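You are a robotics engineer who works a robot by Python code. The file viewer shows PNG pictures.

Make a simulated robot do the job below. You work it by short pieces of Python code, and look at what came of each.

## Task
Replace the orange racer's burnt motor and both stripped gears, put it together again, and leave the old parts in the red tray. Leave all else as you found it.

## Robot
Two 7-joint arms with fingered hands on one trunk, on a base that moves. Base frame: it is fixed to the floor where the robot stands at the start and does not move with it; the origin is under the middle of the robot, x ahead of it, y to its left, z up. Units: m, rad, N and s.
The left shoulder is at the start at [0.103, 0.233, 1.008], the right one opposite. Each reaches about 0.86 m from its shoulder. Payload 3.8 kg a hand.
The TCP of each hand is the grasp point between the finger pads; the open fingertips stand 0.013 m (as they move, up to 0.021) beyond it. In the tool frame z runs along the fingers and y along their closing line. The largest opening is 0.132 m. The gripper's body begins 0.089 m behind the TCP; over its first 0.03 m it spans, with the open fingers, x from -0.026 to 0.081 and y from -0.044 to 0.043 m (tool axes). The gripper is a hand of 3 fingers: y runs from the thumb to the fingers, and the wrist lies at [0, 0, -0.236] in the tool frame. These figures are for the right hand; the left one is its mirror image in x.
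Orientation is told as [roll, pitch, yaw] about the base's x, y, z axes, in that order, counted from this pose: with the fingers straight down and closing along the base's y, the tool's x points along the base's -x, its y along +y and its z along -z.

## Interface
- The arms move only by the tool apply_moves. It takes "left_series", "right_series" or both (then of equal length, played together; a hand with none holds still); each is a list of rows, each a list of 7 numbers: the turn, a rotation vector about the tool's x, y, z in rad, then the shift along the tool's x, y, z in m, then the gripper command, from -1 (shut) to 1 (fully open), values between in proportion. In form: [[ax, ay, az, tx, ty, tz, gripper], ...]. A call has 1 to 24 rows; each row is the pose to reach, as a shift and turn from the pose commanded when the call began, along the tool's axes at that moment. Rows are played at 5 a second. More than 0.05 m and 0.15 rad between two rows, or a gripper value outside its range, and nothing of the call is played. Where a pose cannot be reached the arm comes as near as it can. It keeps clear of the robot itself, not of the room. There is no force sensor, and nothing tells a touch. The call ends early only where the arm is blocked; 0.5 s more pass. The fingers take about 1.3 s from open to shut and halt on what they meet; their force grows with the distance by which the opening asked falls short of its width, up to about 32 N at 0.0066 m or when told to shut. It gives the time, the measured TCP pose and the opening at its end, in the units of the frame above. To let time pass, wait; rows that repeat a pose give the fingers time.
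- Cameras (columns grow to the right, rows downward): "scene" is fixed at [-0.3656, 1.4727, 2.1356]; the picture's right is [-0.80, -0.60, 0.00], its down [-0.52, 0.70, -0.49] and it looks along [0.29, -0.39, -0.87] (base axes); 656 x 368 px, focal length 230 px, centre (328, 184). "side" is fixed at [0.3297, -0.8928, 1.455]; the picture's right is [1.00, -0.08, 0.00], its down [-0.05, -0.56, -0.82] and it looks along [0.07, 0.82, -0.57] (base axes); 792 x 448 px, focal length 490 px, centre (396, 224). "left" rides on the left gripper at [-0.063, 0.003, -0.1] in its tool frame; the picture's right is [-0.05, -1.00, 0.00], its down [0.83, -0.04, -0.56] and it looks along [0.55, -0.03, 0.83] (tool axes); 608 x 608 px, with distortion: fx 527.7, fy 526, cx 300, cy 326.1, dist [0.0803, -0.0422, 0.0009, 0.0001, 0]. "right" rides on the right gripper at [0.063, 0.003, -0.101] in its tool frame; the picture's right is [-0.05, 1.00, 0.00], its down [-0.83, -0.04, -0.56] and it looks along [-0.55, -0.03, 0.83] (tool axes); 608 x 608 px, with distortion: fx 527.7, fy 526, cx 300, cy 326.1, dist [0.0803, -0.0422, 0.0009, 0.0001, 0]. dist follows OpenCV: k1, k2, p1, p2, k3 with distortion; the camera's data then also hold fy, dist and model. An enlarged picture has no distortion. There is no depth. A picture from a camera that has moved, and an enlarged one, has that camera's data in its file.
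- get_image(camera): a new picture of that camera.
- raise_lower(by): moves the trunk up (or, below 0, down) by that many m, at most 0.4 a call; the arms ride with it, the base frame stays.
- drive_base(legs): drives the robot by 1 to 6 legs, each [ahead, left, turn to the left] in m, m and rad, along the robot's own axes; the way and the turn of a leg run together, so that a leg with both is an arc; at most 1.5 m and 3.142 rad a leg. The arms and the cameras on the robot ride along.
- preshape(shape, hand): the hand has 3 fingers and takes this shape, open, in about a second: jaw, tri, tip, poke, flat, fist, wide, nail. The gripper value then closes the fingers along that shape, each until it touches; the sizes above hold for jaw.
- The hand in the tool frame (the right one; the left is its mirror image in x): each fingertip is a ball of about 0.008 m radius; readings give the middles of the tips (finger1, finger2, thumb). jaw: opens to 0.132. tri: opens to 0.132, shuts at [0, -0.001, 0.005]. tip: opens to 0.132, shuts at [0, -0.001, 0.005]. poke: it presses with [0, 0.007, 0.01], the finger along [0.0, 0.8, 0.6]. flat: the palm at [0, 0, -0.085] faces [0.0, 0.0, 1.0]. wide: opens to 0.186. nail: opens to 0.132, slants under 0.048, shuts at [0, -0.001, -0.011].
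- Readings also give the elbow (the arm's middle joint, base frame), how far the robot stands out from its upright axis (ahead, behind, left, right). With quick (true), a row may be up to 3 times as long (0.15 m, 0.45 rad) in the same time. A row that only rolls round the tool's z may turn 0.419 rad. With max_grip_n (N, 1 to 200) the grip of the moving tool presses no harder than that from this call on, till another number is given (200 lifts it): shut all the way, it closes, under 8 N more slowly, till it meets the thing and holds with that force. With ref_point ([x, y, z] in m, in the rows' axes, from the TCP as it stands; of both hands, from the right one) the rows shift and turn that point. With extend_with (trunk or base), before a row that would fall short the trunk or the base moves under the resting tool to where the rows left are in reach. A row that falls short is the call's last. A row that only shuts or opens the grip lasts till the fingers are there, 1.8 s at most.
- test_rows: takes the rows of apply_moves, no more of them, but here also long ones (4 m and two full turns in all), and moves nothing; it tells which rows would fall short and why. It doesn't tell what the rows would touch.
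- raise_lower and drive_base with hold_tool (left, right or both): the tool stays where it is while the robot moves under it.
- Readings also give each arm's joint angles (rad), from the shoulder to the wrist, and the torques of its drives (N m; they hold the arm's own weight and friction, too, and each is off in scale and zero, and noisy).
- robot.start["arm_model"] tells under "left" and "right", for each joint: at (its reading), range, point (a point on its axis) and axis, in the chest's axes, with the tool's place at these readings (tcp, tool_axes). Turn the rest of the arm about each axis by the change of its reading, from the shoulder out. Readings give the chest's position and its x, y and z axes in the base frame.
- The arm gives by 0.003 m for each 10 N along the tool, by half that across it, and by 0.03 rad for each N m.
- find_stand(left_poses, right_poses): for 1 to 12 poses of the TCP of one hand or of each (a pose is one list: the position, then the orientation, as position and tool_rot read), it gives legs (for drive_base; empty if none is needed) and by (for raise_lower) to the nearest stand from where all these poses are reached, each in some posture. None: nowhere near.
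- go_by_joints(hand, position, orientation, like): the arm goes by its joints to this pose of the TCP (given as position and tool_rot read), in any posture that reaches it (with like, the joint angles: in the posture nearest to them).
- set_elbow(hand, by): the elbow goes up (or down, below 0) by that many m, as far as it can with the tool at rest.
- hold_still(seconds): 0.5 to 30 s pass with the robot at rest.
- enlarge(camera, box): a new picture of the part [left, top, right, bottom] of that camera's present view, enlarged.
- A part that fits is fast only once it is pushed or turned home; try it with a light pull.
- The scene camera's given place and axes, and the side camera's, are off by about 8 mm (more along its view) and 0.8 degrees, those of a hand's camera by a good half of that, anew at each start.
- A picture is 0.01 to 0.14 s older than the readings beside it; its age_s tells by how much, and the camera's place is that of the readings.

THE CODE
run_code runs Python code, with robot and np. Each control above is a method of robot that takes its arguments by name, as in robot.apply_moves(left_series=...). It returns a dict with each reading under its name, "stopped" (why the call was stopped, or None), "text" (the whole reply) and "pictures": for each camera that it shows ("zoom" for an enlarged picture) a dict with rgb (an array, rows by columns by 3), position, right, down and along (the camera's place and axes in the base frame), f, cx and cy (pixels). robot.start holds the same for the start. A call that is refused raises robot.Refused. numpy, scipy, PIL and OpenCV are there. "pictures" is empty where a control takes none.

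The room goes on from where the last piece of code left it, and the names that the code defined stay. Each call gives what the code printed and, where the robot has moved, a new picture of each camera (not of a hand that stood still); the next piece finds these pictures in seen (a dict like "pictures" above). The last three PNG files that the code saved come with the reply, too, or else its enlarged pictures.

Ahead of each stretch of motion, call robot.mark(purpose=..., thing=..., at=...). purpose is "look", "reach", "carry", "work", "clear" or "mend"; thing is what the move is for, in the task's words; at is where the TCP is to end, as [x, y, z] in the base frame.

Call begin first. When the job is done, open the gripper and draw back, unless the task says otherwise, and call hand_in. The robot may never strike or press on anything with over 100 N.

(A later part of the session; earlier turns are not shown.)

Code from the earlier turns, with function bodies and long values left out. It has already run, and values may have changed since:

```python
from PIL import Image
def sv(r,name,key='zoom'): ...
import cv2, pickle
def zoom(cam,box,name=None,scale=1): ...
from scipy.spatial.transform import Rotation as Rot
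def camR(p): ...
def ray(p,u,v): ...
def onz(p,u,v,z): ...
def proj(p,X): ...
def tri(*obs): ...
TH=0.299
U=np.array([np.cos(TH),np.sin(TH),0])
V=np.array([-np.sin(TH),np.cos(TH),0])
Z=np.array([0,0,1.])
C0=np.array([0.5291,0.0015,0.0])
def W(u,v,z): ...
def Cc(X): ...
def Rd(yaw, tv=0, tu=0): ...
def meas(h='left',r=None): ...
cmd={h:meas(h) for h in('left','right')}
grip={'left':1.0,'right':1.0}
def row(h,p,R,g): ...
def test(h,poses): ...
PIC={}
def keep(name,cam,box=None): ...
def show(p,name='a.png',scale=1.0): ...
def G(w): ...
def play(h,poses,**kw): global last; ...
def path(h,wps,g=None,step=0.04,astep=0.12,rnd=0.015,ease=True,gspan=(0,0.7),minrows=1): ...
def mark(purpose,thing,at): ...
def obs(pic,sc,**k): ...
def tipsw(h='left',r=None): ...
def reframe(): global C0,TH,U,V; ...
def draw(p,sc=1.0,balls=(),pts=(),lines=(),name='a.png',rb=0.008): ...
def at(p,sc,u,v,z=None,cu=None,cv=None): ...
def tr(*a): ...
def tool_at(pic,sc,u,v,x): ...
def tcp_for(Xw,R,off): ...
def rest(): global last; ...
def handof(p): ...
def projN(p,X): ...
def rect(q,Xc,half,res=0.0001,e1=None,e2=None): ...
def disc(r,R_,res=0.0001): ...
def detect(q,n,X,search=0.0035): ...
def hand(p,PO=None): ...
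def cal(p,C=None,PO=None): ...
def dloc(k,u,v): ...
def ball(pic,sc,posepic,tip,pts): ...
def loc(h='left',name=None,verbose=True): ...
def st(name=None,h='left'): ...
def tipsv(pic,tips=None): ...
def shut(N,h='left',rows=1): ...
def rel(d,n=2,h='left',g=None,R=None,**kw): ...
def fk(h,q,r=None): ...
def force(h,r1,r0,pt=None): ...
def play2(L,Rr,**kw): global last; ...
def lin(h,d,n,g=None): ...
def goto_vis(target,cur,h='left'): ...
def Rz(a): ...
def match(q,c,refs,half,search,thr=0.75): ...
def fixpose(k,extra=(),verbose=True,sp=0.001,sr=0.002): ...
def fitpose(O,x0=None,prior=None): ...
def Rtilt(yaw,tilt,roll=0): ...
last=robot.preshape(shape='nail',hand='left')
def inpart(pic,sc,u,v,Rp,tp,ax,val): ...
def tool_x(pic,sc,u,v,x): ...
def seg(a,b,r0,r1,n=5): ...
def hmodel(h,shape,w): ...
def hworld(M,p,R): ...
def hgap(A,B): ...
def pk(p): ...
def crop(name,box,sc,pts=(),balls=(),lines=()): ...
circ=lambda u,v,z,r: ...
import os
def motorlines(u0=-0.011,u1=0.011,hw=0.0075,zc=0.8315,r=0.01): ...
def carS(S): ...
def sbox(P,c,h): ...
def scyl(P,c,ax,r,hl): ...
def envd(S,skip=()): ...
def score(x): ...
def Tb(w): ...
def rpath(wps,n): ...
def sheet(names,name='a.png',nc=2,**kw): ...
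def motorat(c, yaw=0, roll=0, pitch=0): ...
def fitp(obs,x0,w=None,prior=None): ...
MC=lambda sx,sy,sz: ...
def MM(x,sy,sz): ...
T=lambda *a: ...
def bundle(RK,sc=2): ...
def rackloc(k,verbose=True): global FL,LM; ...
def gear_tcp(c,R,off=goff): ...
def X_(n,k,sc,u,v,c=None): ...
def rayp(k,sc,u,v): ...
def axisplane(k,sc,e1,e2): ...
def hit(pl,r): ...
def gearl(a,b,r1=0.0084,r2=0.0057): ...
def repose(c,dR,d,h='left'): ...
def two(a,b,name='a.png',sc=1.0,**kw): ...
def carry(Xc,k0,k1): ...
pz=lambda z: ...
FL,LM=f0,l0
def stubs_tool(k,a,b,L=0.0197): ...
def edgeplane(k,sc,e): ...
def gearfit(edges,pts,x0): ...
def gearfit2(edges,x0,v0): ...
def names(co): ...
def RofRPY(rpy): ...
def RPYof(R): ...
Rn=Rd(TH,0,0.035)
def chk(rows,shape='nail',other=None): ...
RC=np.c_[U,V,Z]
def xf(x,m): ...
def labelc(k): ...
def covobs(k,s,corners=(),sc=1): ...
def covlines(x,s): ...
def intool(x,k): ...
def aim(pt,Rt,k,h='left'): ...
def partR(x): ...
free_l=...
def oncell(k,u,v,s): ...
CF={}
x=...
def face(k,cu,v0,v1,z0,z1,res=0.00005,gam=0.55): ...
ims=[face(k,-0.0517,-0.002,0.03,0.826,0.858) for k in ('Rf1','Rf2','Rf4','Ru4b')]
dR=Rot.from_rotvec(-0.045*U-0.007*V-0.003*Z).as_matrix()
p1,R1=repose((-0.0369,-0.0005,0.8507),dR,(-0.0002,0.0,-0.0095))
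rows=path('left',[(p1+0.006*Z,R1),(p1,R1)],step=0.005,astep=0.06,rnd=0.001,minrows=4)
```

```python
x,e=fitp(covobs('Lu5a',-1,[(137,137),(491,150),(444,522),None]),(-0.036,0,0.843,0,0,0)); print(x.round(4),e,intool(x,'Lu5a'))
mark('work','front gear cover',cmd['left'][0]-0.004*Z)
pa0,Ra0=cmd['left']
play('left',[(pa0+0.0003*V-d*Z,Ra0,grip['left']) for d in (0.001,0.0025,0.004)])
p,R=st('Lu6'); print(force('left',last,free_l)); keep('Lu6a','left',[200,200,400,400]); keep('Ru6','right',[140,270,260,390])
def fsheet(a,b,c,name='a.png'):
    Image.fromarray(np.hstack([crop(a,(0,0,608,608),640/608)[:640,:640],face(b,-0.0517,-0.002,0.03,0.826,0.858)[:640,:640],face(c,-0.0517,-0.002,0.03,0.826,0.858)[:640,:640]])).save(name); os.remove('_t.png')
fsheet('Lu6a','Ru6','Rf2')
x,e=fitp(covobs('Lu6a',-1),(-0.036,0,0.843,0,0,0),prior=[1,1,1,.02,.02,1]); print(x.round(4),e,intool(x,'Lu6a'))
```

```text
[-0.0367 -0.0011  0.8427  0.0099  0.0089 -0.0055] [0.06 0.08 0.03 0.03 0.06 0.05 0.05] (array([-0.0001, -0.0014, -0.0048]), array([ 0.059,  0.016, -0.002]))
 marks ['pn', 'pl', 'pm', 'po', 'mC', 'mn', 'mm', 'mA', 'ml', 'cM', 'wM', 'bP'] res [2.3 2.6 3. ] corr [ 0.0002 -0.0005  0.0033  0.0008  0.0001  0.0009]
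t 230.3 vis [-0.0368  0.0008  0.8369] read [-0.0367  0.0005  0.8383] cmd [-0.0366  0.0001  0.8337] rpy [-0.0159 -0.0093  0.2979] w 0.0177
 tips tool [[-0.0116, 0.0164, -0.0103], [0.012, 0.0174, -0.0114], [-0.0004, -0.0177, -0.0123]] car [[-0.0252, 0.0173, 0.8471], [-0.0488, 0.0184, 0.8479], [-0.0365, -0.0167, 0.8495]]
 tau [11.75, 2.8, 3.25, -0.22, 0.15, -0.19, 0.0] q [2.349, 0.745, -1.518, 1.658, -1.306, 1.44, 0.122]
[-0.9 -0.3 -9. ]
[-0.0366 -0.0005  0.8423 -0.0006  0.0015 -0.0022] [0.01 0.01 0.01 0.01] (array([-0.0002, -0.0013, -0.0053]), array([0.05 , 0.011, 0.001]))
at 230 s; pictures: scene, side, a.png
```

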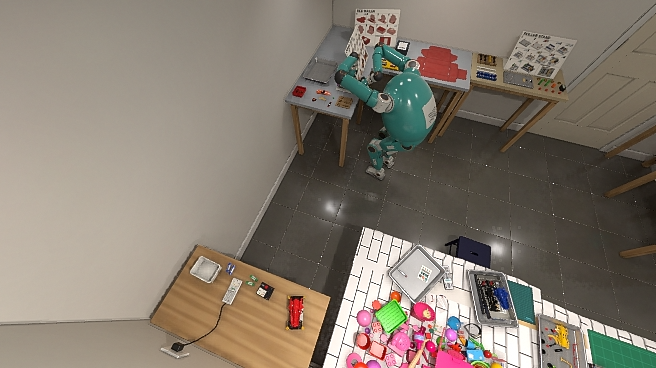

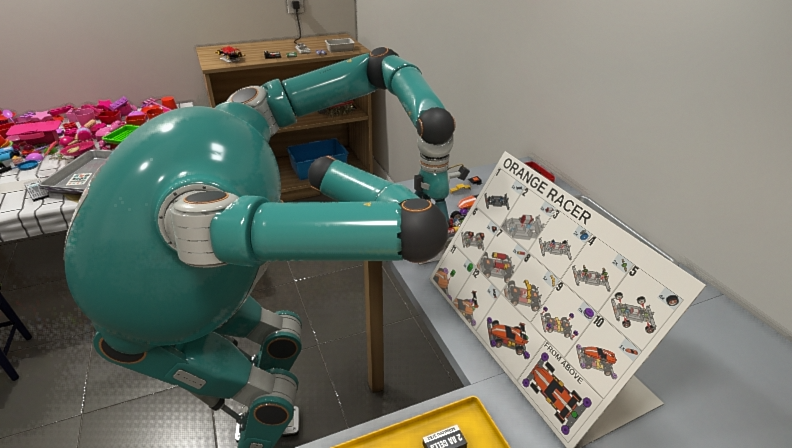

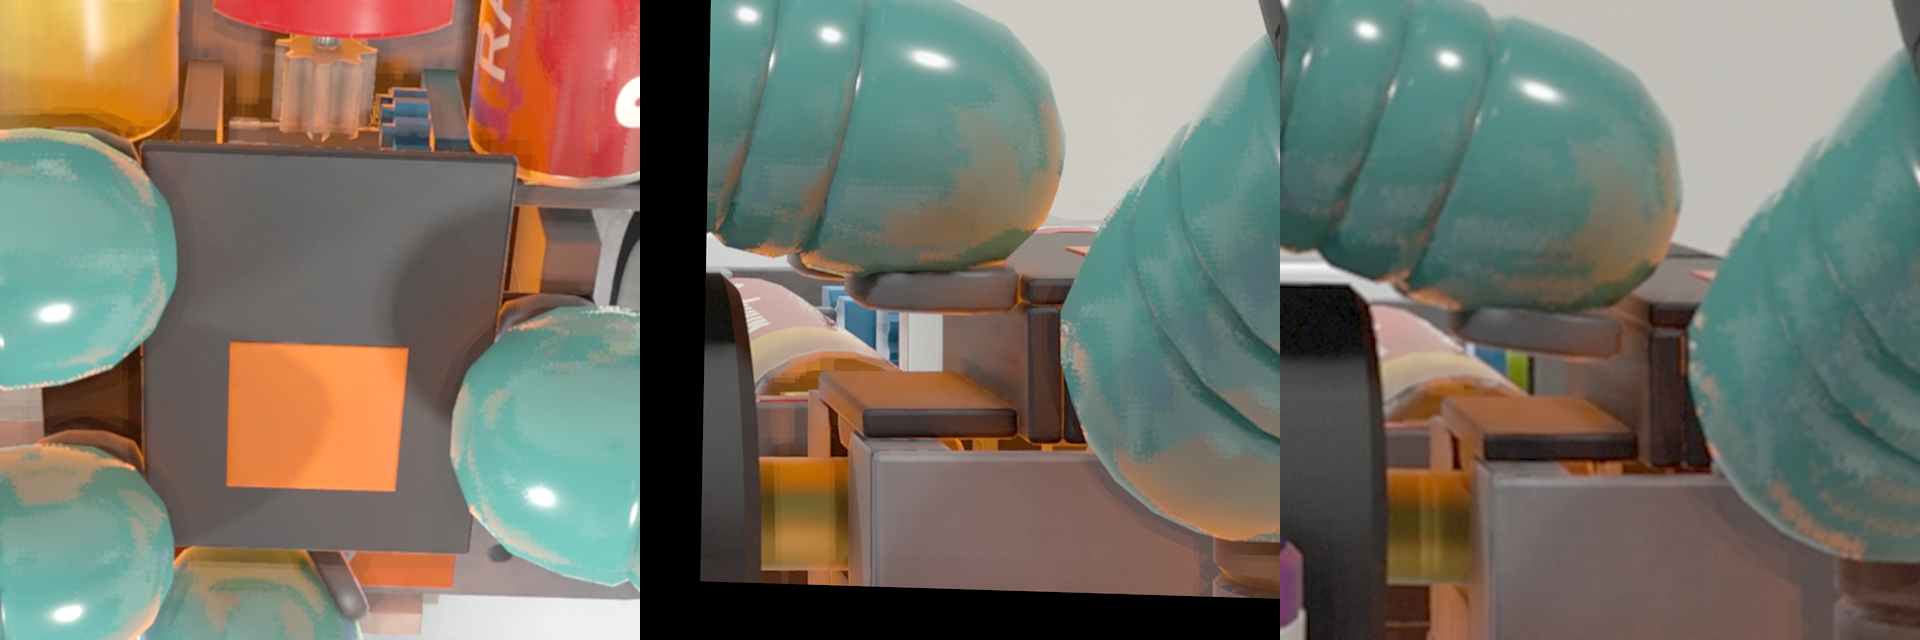

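```python
pa0,Ra0=cmd['left']
mark('work','front gear cover',pa0+0.0058*Z)
play('left',[(pa0+d*Z,Ra0,grip['left']) for d in (0.003,0.005,0.0058)])
p,R=st('Lu7'); print(force('left',last,free_l)); keep('Lu7a','left',[200,200,400,400]); keep('Ru7','right',[140,270,260,390])
fsheet('Lu7a','Ru7','Ru6')
x,e=fitp(covobs('Lu7a',-1),(-0.036,0,0.843,0,0,0),prior=[1,1,1,.02,.02,1]); print(x.round(4),e,intool(x,'Lu7a'))
```

```text
marks ['pn', 'pl', 'po', 'mC', 'mn', 'mm', 'mA', 'ml', 'cM', 'wM', 'bP'] res [1.8 1.8 2.7] corr [ 0.0006 -0.0015  0.0036 -0.0008 -0.0004 -0.    ]
t 231.3 vis [-0.0367  0.0007  0.8376] read [-0.0368  0.0004  0.8388] cmd [-0.0366  0.0001  0.8395] rpy [-0.0119 -0.0055  0.2974] w 0.0171
 tips tool [[-0.0116, 0.0164, -0.0103], [0.0126, 0.0171, -0.0112], [-0.0004, -0.0177, -0.0123]] car [[-0.0251, 0.0172, 0.8478], [-0.0493, 0.018, 0.8485], [-0.0364, -0.0169, 0.8501]]
 tau [17.6, 4.45, 7.23, -1.82, -0.2, -0.39, 0.03] q [2.351, 0.744, -1.517, 1.655, -1.302, 1.445, 0.12]
[ 0.4 -1.3  3.2]
[-0.0367 -0.0005  0.8424 -0.0009  0.0012 -0.0029] [0.01 0.   0.01 0.  ] (array([-0.0001, -0.0012, -0.0048]), array([0.046, 0.007, 0.   ]))
at 231 s; pictures: scene, side, a.png
```

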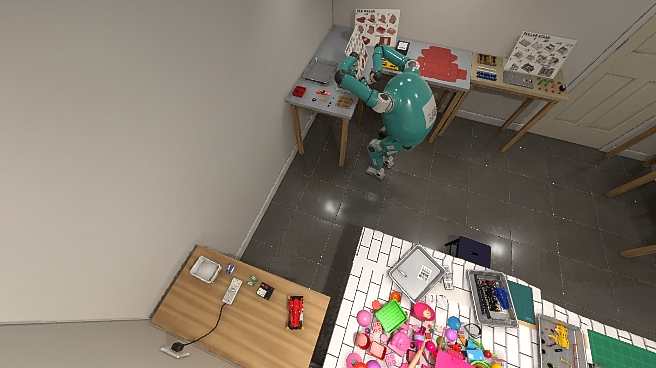

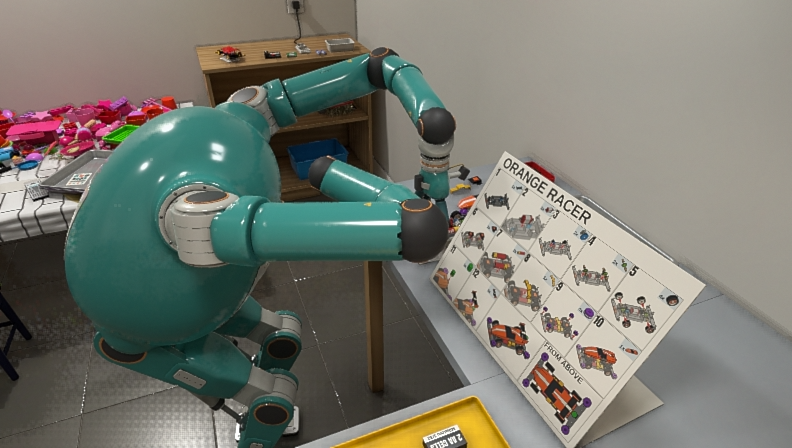

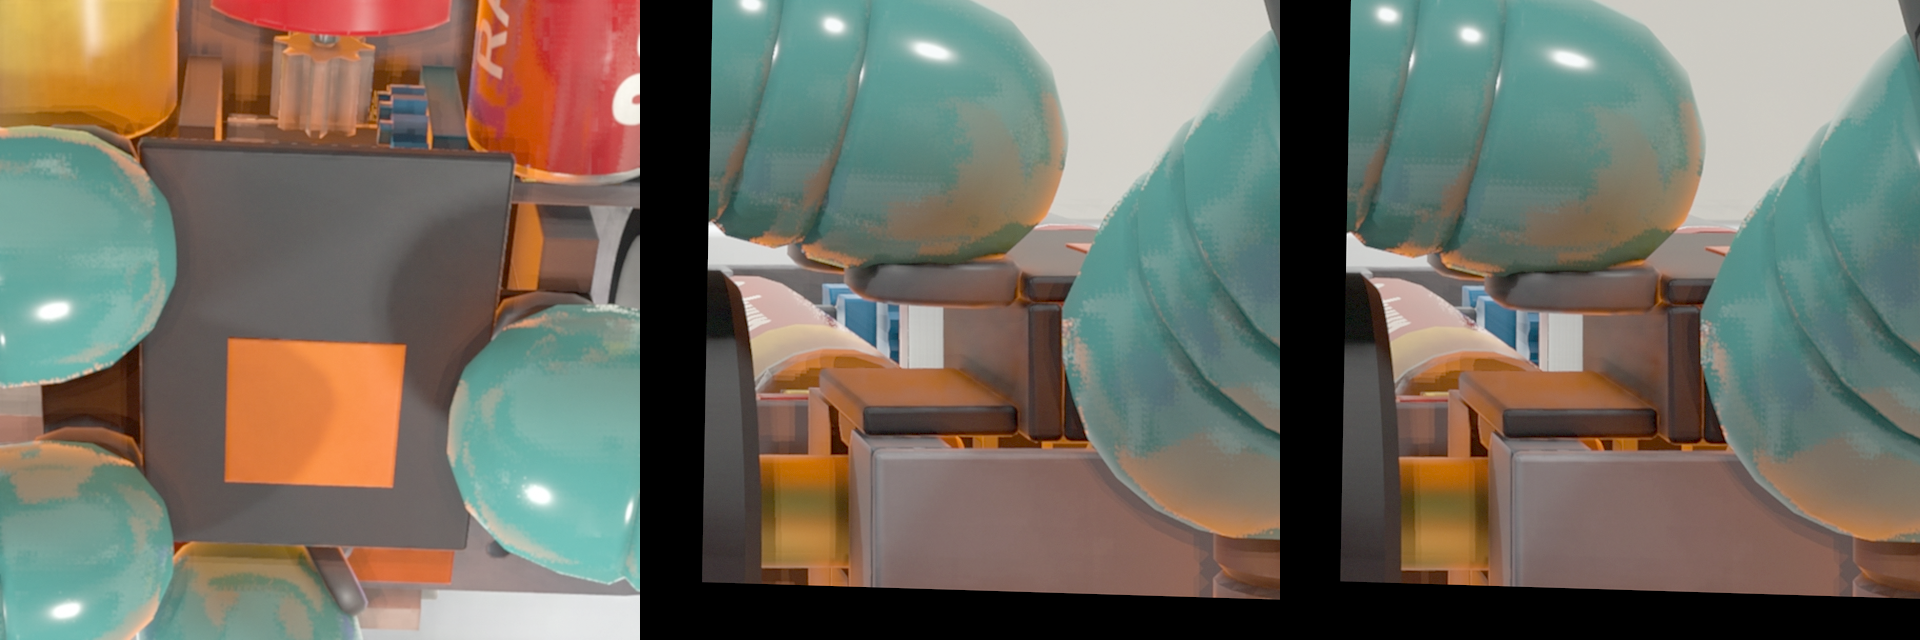

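```python
x,e=fitp(covobs('Ln9a',1,[(192,182),(476,199),(441,496),(194,482)]),(0.21,0.23,0.791,0,0,0)); print(x.round(4),e)
Rt=partR(x)@RC.T@Rn; pt=W(*x[:3])-Rt@np.array([0.0,-0.0010,-0.0044]); print(Cc(pt),RPYof(Rt))
pa0,Ra0=cmd['left']
hv=pt+0.013*Z-0.0007*V
r1=[(pa0-0.001*Z,Ra0,G(0.0235))]
cmd_save=cmd['left']; g_save=grip['left']; cmd['left']=r1[-1][:2]; grip['left']=G(0.0235)
r2=path('left',[(pa0+0.022*Z,None),(W(-0.01,0.02,0.876),None),(W(0.19,0.21,0.85),Rt),(hv+0.02*Z,Rt),(hv,Rt)],step=0.04,rnd=0.014)
chk(r2); cmd['left']=cmd_save; grip['left']=g_save
print(test('left',[(p,R) for p,R,g in r2]))
```

```text
[ 0.2104  0.2292  0.7896 -0.0011 -0.1145  0.003 ] [0.07 0.1  0.18 0.15 0.2  0.15 0.15 0.07]
[0.2109 0.2303 0.7852] [ 0.0339 -0.1145  0.3033]
[-0.037  0.     0.845] 0.0 0.007 0.0103 [(0.0081, 'wheel-11'), (0.0084, 'wheel-1-1')]
[-0.032  0.004  0.862] 0.0 0.018 0.0263 [(0.0236, 'wheel-11'), (0.026, 'wheel-1-1')]
[-0.008  0.022  0.875] 0.0 0.033 0.0384 [(0.0369, 'motor'), (0.0401, 'wheel-11')]
[0.02  0.049 0.872] 0.02 0.039 0.0566 [(0.0372, 'motor'), (0.0379, 'wheel11')]
[0.049 0.076 0.868] 0.02 0.039 0.0828 [(0.0321, 'wheel11'), (0.0405, 'post')]
[0.077 0.103 0.865] 0.02 0.039 0.1153 [(0.0395, 'roller11'), (0.0445, 'wheel11')]
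[0.105 0.13  0.861] 0.02 0.039 0.1446 [(0.0579, 'roller11'), (0.0608, 'bump1')]
[0.134 0.157 0.857] 0.02 0.039 0.1741 [(0.0732, 'table'), (0.0886, 'roller11')]
[0.162 0.184 0.854] 0.02 0.039 0.2034 [(0.0694, 'table'), (0.1206, 'bump1')]
[0.19  0.21  0.847] 0.02 0.038 0.2313 [(0.063, 'table'), (0.1506, 'bump1')]
[0.207 0.226 0.824] 0.0 0.033 0.2447 [(0.0393, 'table'), (0.1656, 'bump1')]
[0.211 0.23  0.805] 0.0 0.019 0.2451 [(0.0208, 'table'), (0.1679, 'bump1')]
[0.211 0.23  0.798] 0.0 0.007 0.2435 [(0.0139, 'table'), (0.1672, 'bump1')]
every row is in reach
left fingertips at the last pose, as now bent (base frame): [[0.666, 0.299, 0.811], [0.643, 0.291, 0.808], [0.665, 0.262, 0.809]]
at 231 s; pictures: scene, side
```

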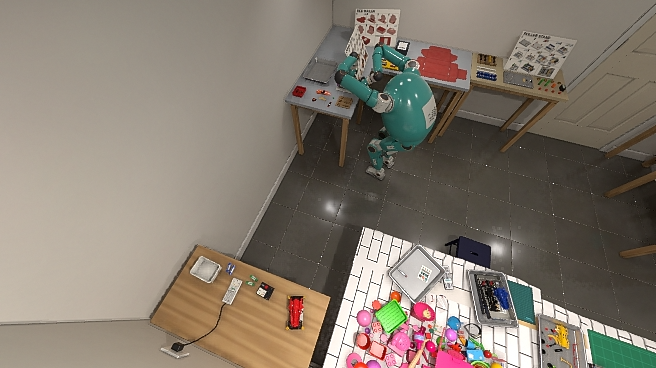

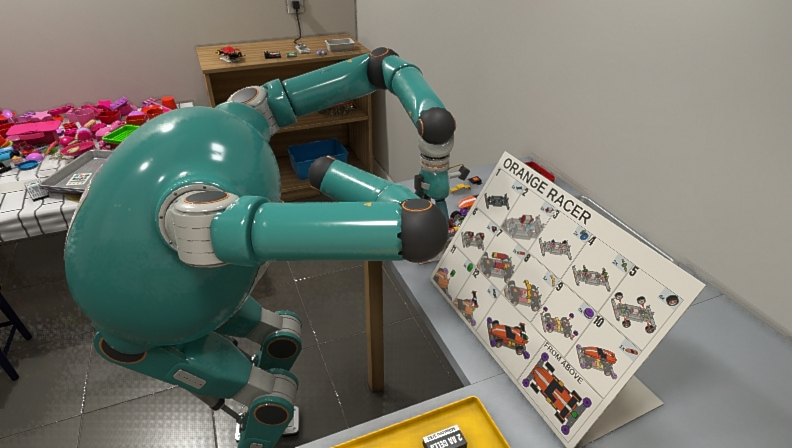

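```python
mark('clear','front gear cover',pa0-0.001*Z)
play('left',[(pa0-0.001*Z,Ra0,grip['left']),(pa0-0.001*Z,Ra0,G(0.0235))]); print(last['left_grip_width'])
if last['left_grip_width']>0.0205:
    mark('reach','rear gear cover',hv); play('left',r2)
    p,R=st('Lv1'); keep('Lv1a','left',[200,170,400,370]); keep('Rv1','right',[140,270,260,390])
    fsheet('Lv1a','Rv1','Rf2')
```

```text
0.0229
 no landmarks
t 235.4 vis [0.2123 0.2294 0.7963] read [0.2116 0.2292 0.7969] cmd [0.2109 0.2296 0.7982] rpy [ 0.0359 -0.1147  0.3021] w 0.0232
 tips tool [[-0.0122, 0.0202, -0.0115], [0.0124, 0.02, -0.0106], [-0.0001, -0.0204, -0.0124]] car [[0.223, 0.2492, 0.8098], [0.1986, 0.249, 0.8061], [0.2111, 0.2085, 0.8079]]
 tau [16.75, 5.53, 5.25, -0.89, -0.23, -0.09, 0.04] q [2.145, 1.119, -1.567, 1.244, -1.459, 1.419, -0.675]
at 235 s; pictures: scene, left, side, a.png
```

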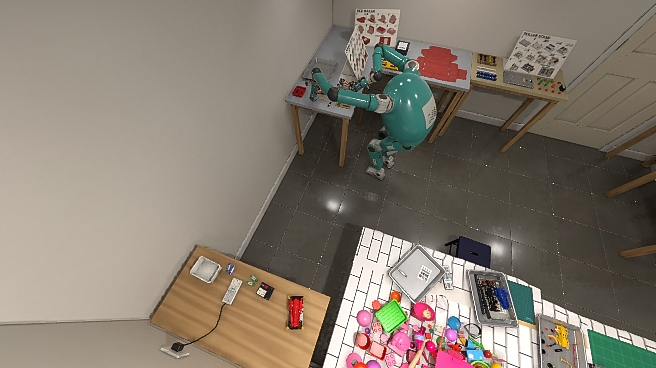

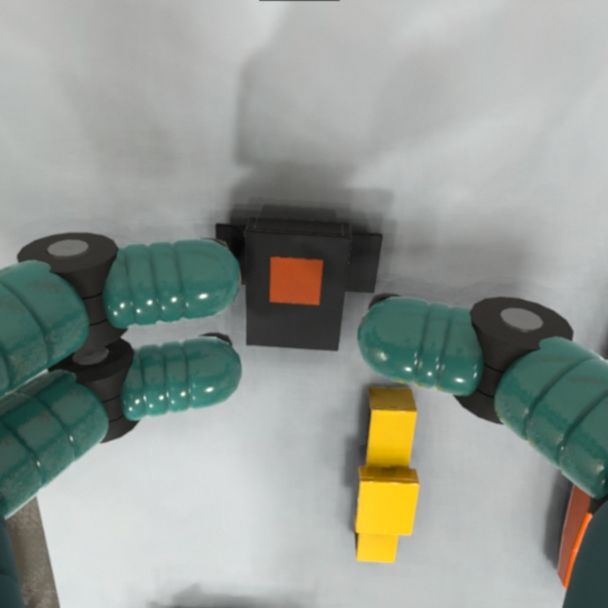

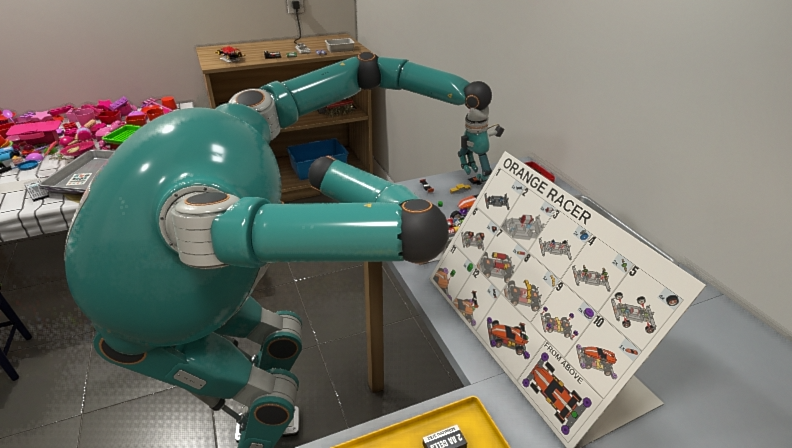

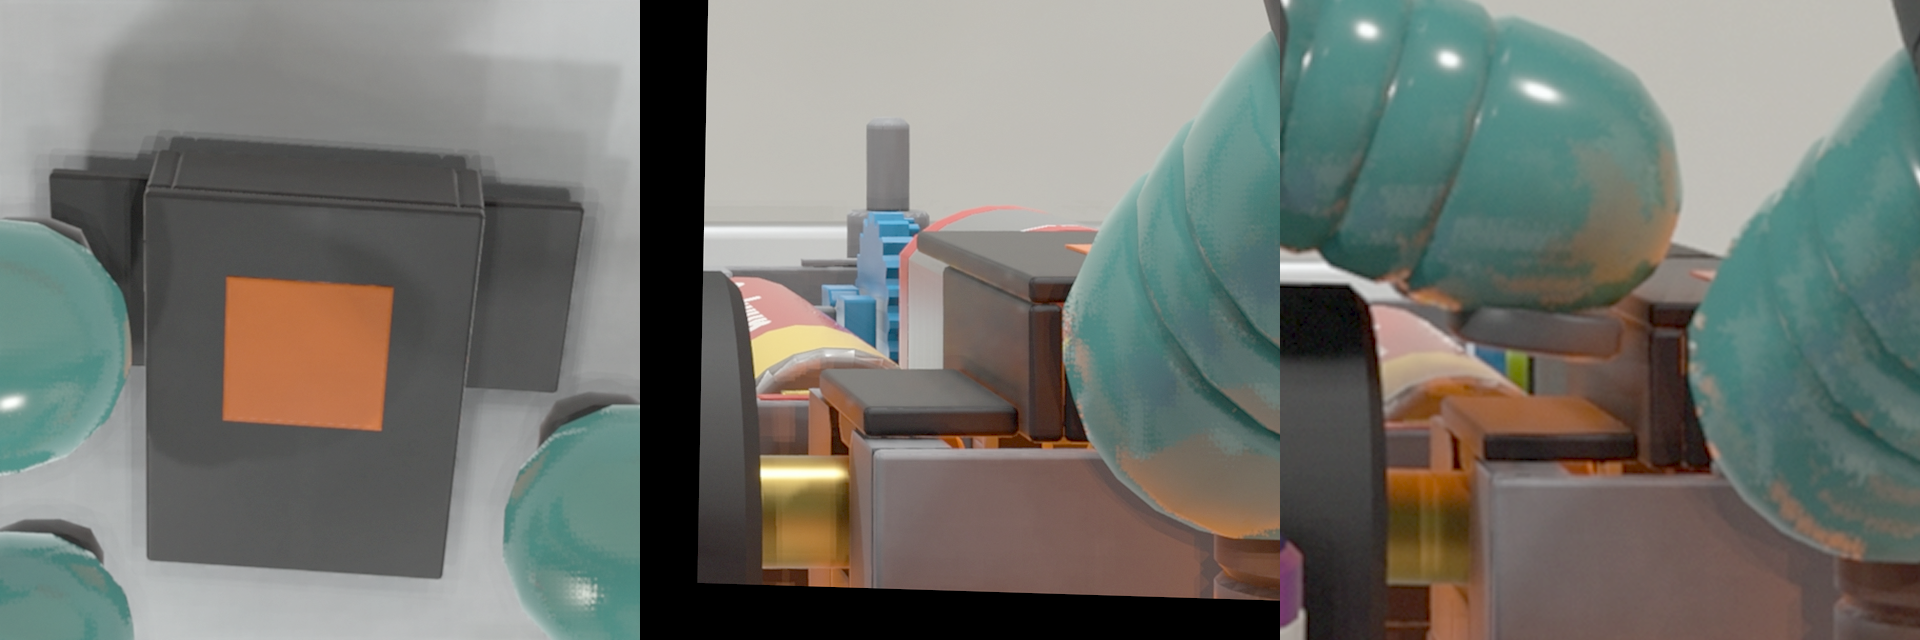

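```python
keep('Lv1c','left',[290,375,490,575])
x,e=fitp(covobs('Lv1a',1,[(147,193),(484,214),(441,578),(147,559)],sc=640/608),(0.21,0.23,0.791,0,0,0)); print(x.round(4),e,intool(x,'Lv1a'))
Rt=partR(x)@RC.T@Rd(TH,0,0.02); pt=W(*x[:3])-Rt@np.array([0.0,-0.0010,-0.0047])
pc,Rc=aim(pt,Rt,'Lv1a'); print(Cc(pt),Cc(pc),RPYof(Rc))
mark('reach','rear gear cover',pc)
rows=path('left',[(pc+0.005*Z,Rc),(pc,Rc)],step=0.007,astep=0.08,rnd=0.002); print(len(rows))
play('left',rows)
p,R=st('Lv2'); keep('Lv2a','left',[200,200,400,400]); keep('Lv2c','left',[290,400,490,600])
Image.fromarray(np.hstack([crop(k,(0,0,608,608),1) for k in ('Lv2a','Lv1c','Lv2c')])).save('a.png'); os.remove('_t.png')
x,e=fitp(covobs('Lv2a',1),(0.21,0.23,0.791,0,-0.114,0),prior=[1,1,1,.005,.005,1]); print(x.round(4),e,intool(x,'Lv2a'))
```

```text
[ 0.2107  0.2292  0.7886  0.0024 -0.1086 -0.0025] [0.08 0.09 0.1  0.08 0.11 0.14 0.05 0.06] (array([ 0.0024, -0.0004,  0.0074]), array([ 0.001,  0.006, -0.004]))
[0.2112 0.2303 0.784 ] [0.2099 0.2306 0.7859] [ 0.0205 -0.1084  0.2991]
3
 no landmarks
t 236.5 vis [0.2113 0.2314 0.7848] read [0.2106 0.231  0.7866] cmd [0.2099 0.2306 0.7859] rpy [ 0.0248 -0.1113  0.303 ] w 0.0232
 tips tool [[-0.0122, 0.0202, -0.0115], [0.0124, 0.02, -0.0106], [-0.0001, -0.0204, -0.0124]] car [[0.2221, 0.2514, 0.7981], [0.1977, 0.2511, 0.7944], [0.2102, 0.2107, 0.7966]]
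 tau [15.85, 4.51, 5.6, -1.57, -0.1, 0.01, -0.08] q [2.143, 1.126, -1.602, 1.257, -1.438, 1.375, -0.675]
[ 0.2109  0.2302  0.7892  0.     -0.1136 -0.0017] [0.03 0.03 0.02 0.02] (array([-0.0001, -0.0011, -0.0045]), array([ 0.01 , -0.002, -0.004]))
at 236 s; pictures: scene, left, side, a.png
```

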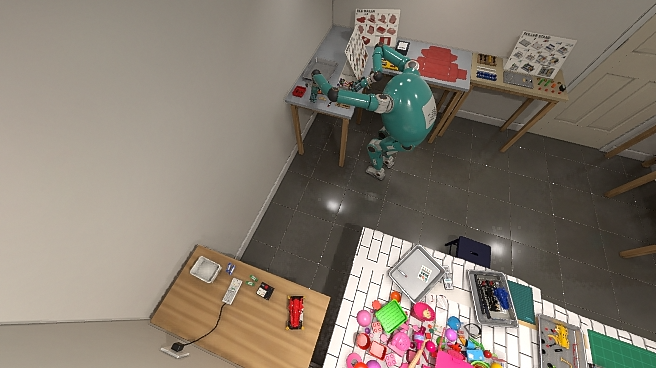

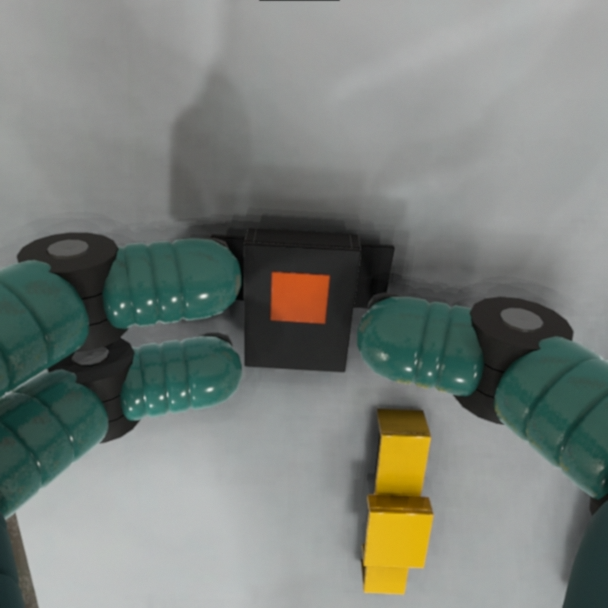

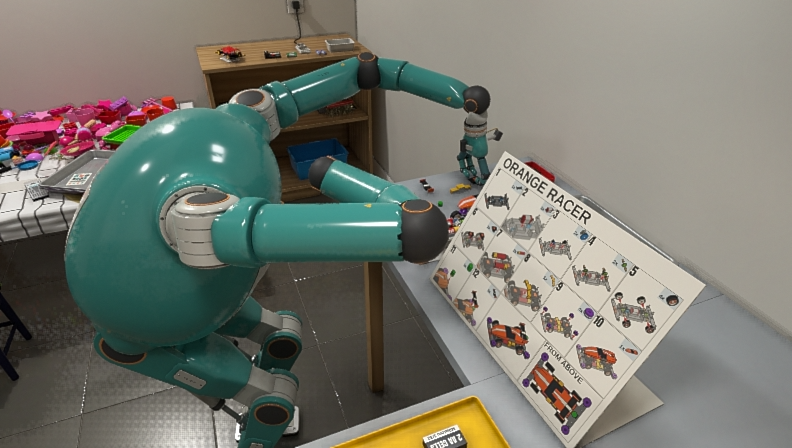

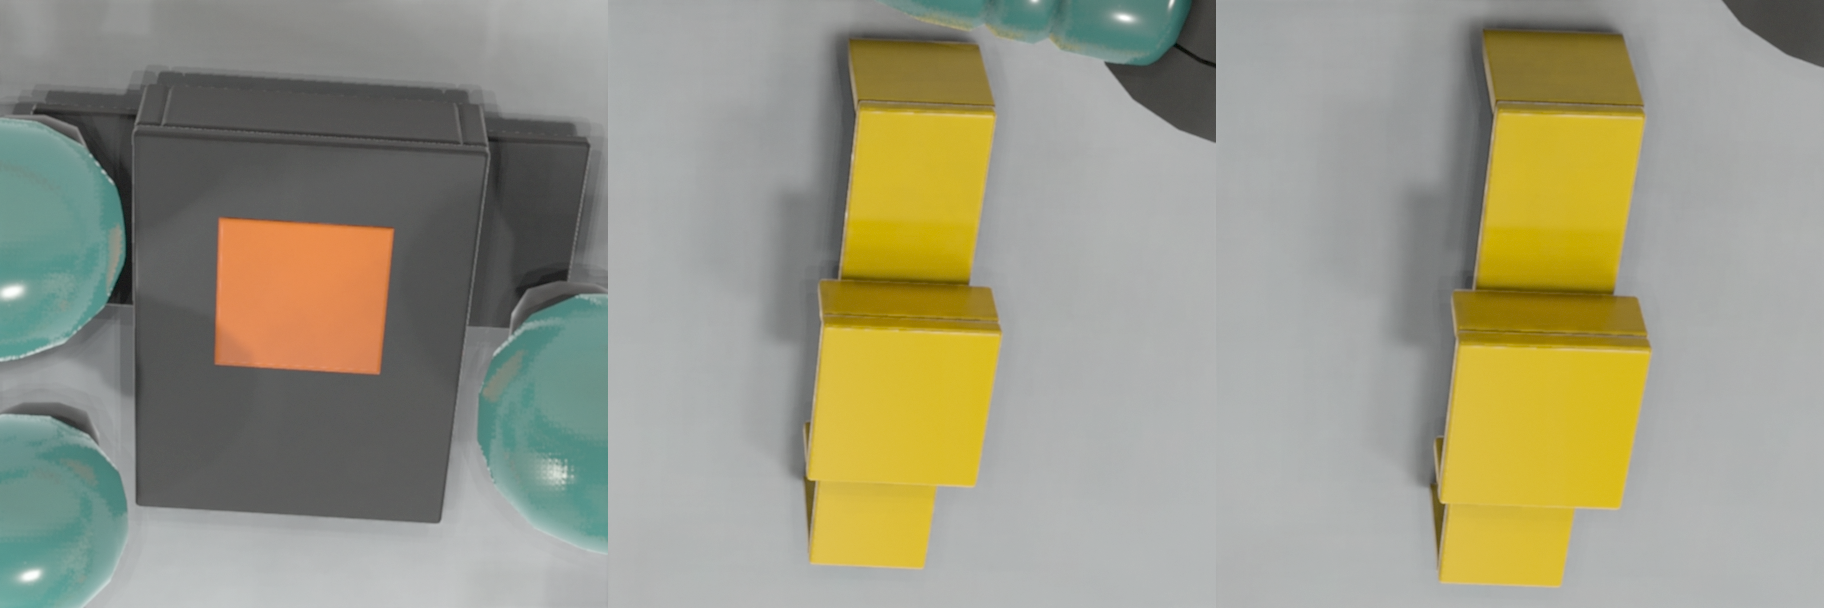

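```python
pc,Rc=cmd['left']; pc=pc-0.0005*Z
play('left',[(pc,Rc,G(0.0235)),(pc,Rc,G(0.013)),(pc,Rc,G(0.013))],max_grip_n=16)
print(last['left_grip_width'],last['left_fingertips'])
keep('Lv3a','left',[200,200,400,400]); show(PIC['Lv3a'],'b.png')
if 0.016<last['left_grip_width']<0.0197:
    Rv=Rd(TH,0,0.015); hv=W(0.0357,0.0000,0.8472)
    rows=path('left',[(pc+0.025*Z,None),(W(0.19,0.205,0.85),Rv),(W(0.05,0.02,0.876),Rv),(W(0.0357,0,0.862),Rv),(hv,Rv)],step=0.036,rnd=0.012)
    print(len(rows))
    mark('carry','rear gear cover',hv); play('left',rows)
    p,R=st('Lv4'); keep('Lv4a','left',[200,200,400,400]); keep('Rv4','right',[140,290,260,410]); free_l=dict(last)
    Image.fromarray(np.hstack([crop(k,(0,0,608,608),1) for k in ('Lv4a','Ln5a','Rv4')])).save('a.png'); os.remove('_t.png')
```

```text
0.0178 [[-0.012, 0.0174, -0.0111], [0.0126, 0.017, -0.0111], [0.0003, -0.0176, -0.0111]]
13
 marks ['rP', 'rM', 'fP', 'fM', 'hrP1', 'hrM1', 'ml'] res [1.3 1.5 3. ] corr [ 0.0004 -0.0015  0.0012 -0.0004 -0.0021 -0.0015]
t 240.6 vis [0.0368 0.0011 0.8471] read [ 0.0361 -0.001   0.8469] cmd [ 0.0357 -0.      0.8472] rpy [ 0.0129 -0.0008  0.2981] w 0.0167
 tips tool [[-0.0119, 0.0179, -0.0094], [0.0126, 0.017, -0.0111], [0.0003, -0.0176, -0.0111]] car [[0.0487, 0.0189, 0.8568], [0.0242, 0.018, 0.8585], [0.0364, -0.0166, 0.858]]
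 tau [17.32, 5.42, 5.99, -1.37, -0.02, -0.09, -0.08] q [2.335, 0.703, -1.517, 1.361, -1.293, 1.531, -0.131]
at 241 s; pictures: scene, left, side, b.png, a.png
```

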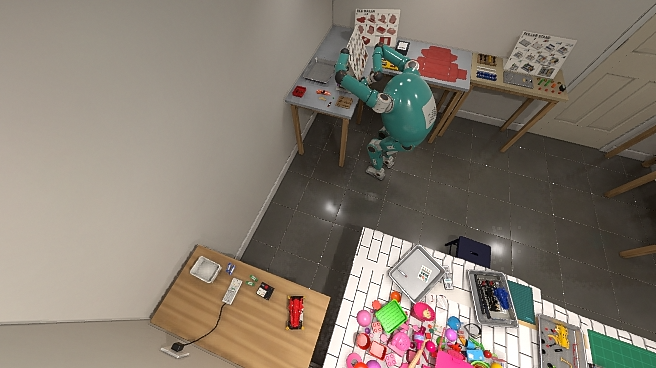

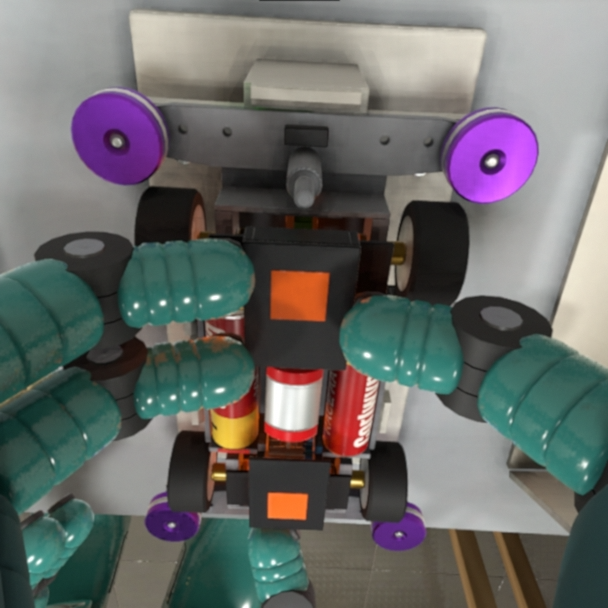

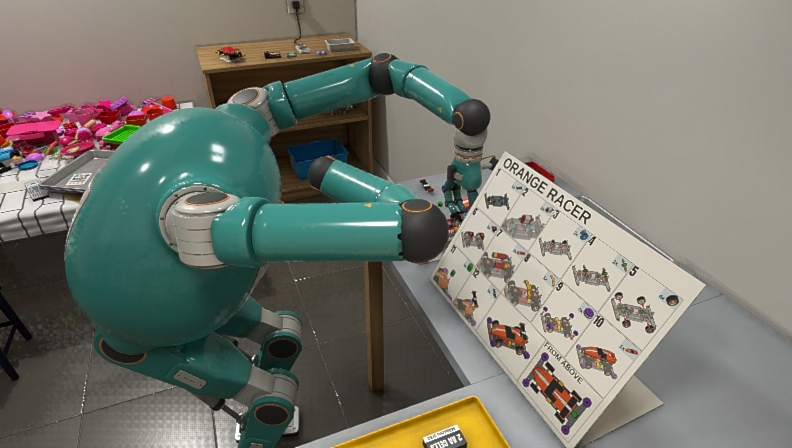

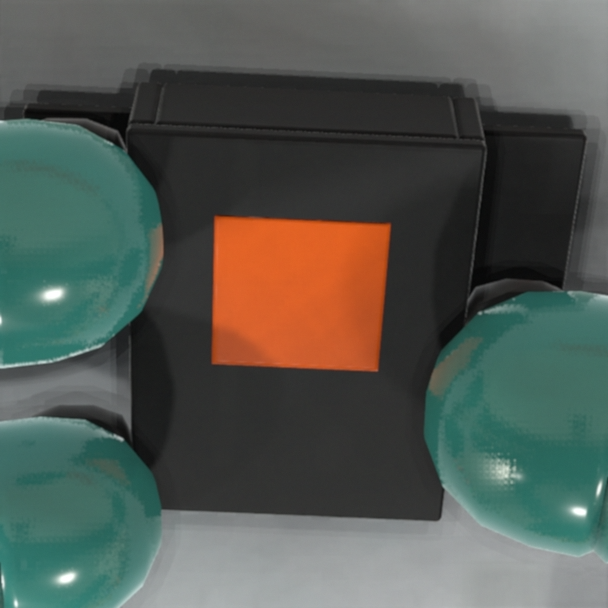

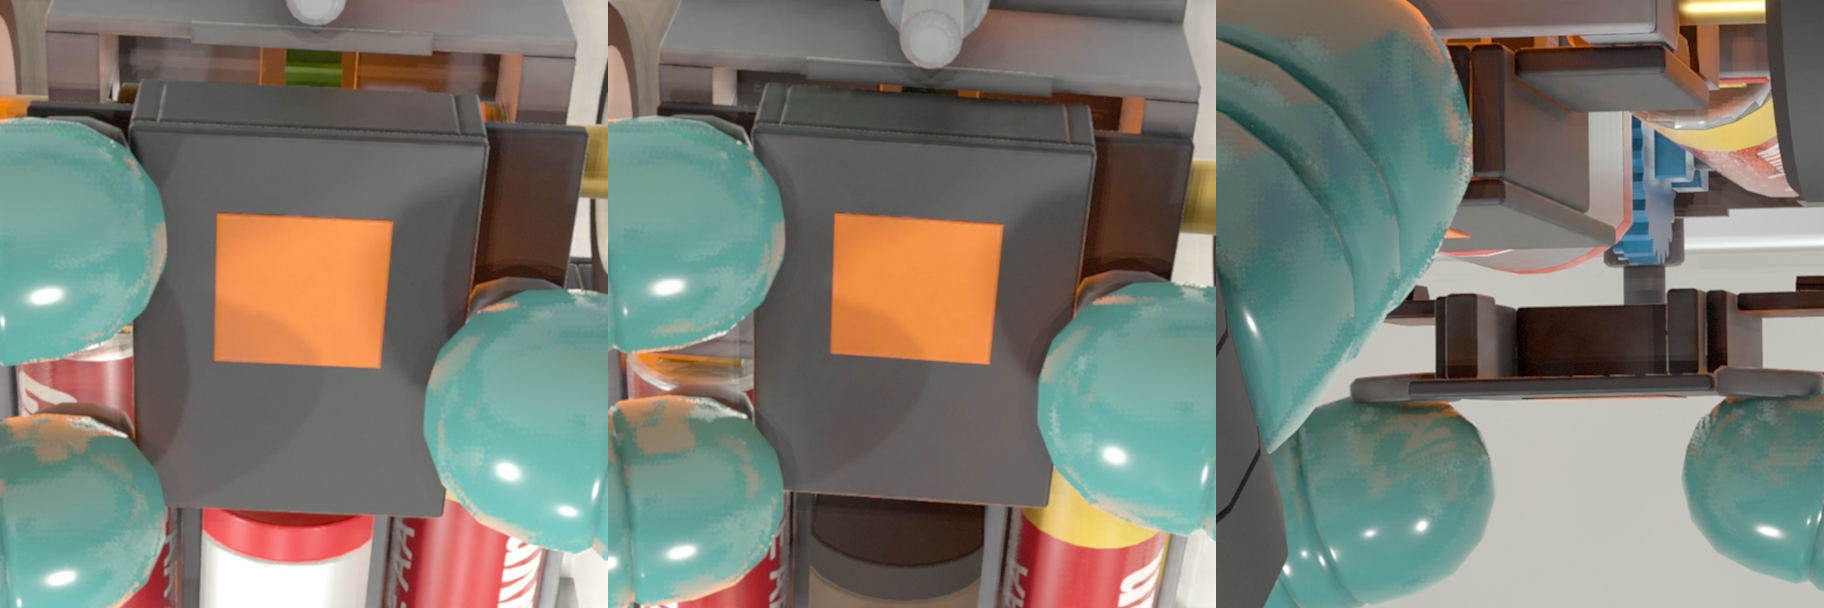

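```python
FL.clear()
for k in ('Ln5','Ln4','Lv4'):
    print(k,end=''); fixpose(k); print(Cc(hand(k)[0]),RPYof(hand(k)[1]))
for k,x0,cs in (('Ln5a',(0.036,0,0.843,0,0,0),[(146,135),(487,155),(439,507),None]),('Lv4a',(0.036,0,0.85,0,0,0),[(130,134),(488,149),(441,516),None])):
    x,e=fitp(covobs(k,1,cs),x0); print(k,x.round(4),e,intool(x,k))
    x,e=fitp(covobs(k,1),x0,prior=[1,1,1,.01,.01,1]); print('   label',x.round(4),e.max(),intool(x,k))
x,e=fitp(covobs('Ln4a',1),(0.036,0,0.843,0,0,0),prior=[1,1,1,.01,.01,1]); print('Ln4a',x.round(4))
im=face('Rv4',0.0202,-0.02,0.028,0.832,0.858); Image.fromarray(im).save('a.png')
```

```text
Ln5 marks ['rP', 'rM', 'fP', 'fM', 'hrP1', 'hrM1'] res [1.1 1.3 1.6] corr [-0.0003  0.0035 -0.0125 -0.0008  0.0001 -0.0008]
[0.0361 0.0004 0.8375] [ 0.0378 -0.0019  0.3117]
Ln4 marks ['rP', 'rM', 'fP', 'fM', 'hrP1', 'hrM1'] res [1.  1.6 1.7] corr [-0.0007  0.0038 -0.0145 -0.0009 -0.0002 -0.0013]
[0.0355 0.0015 0.8374] [ 0.0393 -0.0017  0.313 ]
Lv4 marks ['rP', 'rM', 'fP', 'fM', 'hrP1', 'hrM1'] res [0.7 0.8 1.2] corr [-0.0002 -0.0017  0.001  -0.0004 -0.0022 -0.0014]
[0.0368 0.0012 0.847 ] [ 0.0131 -0.0002  0.2981]
Ln5a [ 0.0363 -0.0002  0.8431  0.015  -0.0043  0.0016] [0.08 0.05 0.04 0.06 0.13 0.07 0.04] (array([-0.0002, -0.0004, -0.0056]), array([ 0.012, -0.002, -0.01 ]))
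   label [ 0.0363 -0.0001  0.8431  0.0005  0.0001  0.0027] 0.01 (array([-0.0002, -0.0004, -0.0056]), array([-0.002,  0.002, -0.009]))
Lv4a [ 0.0375  0.      0.8517  0.0096 -0.0128 -0.0003] [0.1  0.11 0.02 0.03 0.13 0.08 0.03] (array([-0.0007, -0.0011, -0.0047]), array([ 0.032, -0.013,  0.002]))
   label [0.0374 0.     0.8516 0.0007 0.001  0.0019] 0.03 (array([-0.0006, -0.0011, -0.0046]), array([0.023, 0.001, 0.004]))
Ln4a [ 0.0363 -0.0001  0.8431  0.0008  0.0003  0.0001]
at 241 s; pictures: a.png
```

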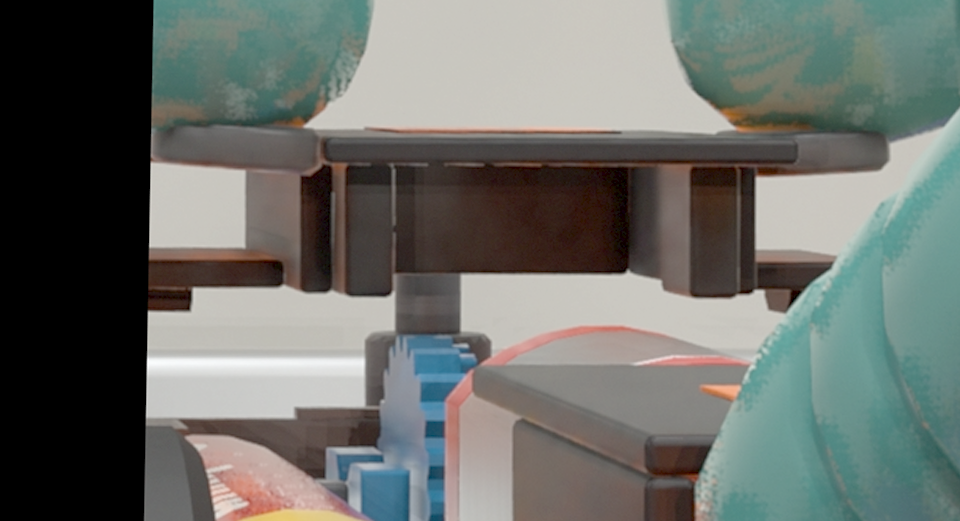

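```python
dR=Rot.from_rotvec(0.005*V+0.001*Z).as_matrix()
p1,R1=repose((0.0375,0,0.8517),dR,(-0.0012,0.0001,-0.0086))
mark('carry','rear gear cover',p1)
rows=path('left',[(p1+0.006*Z,R1),(p1,R1)],step=0.005,astep=0.06,rnd=0.001,minrows=4)
play('left',rows)
p,R=st('Lv5'); print(force('left',last,free_l)); keep('Lv5a','left',[200,200,400,400]); keep('Rv5','right',[140,290,260,410])
x,e=fitp(covobs('Lv5a',1),(0.036,0,0.843,0,0,0),prior=[1,1,1,.01,.01,1]); print(x.round(4),e.max(),intool(x,'Lv5a'))
Image.fromarray(np.hstack([crop(k,(0,0,608,608),1) for k in ('Lv5a','Ln5a','Rv5')])).save('a.png'); os.remove('_t.png')
```

```text
marks ['rP', 'rM', 'fP', 'fM', 'hrP1', 'hrM1', 'hrM2'] res [0.8 0.8 1.5] corr [-0.001  -0.0015 -0.0004 -0.0005 -0.0013 -0.001 ]
t 242.3 vis [0.0357 0.0012 0.8388] read [0.0344 0.     0.8383] cmd [0.0345 0.0001 0.8386] rpy [ 0.0119 -0.001   0.2989] w 0.0167
 tips tool [[-0.0119, 0.0179, -0.0094], [0.0126, 0.017, -0.0111], [0.0003, -0.0176, -0.0111]] car [[0.0476, 0.019, 0.8484], [0.0231, 0.0181, 0.8501], [0.0354, -0.0165, 0.8497]]
 tau [17.3, 3.91, 6.55, -0.12, 0.6, 0.12, 0.01] q [2.323, 0.703, -1.52, 1.374, -1.304, 1.517, -0.12]
[-2.9  0.4  0.2]
[0.0363 0.0001 0.8433 0.0004 0.0003 0.0019] 0.02 (array([-0.0006, -0.0011, -0.0046]), array([0.024, 0.001, 0.003]))
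at 242 s; pictures: scene, left, side, a.png
```

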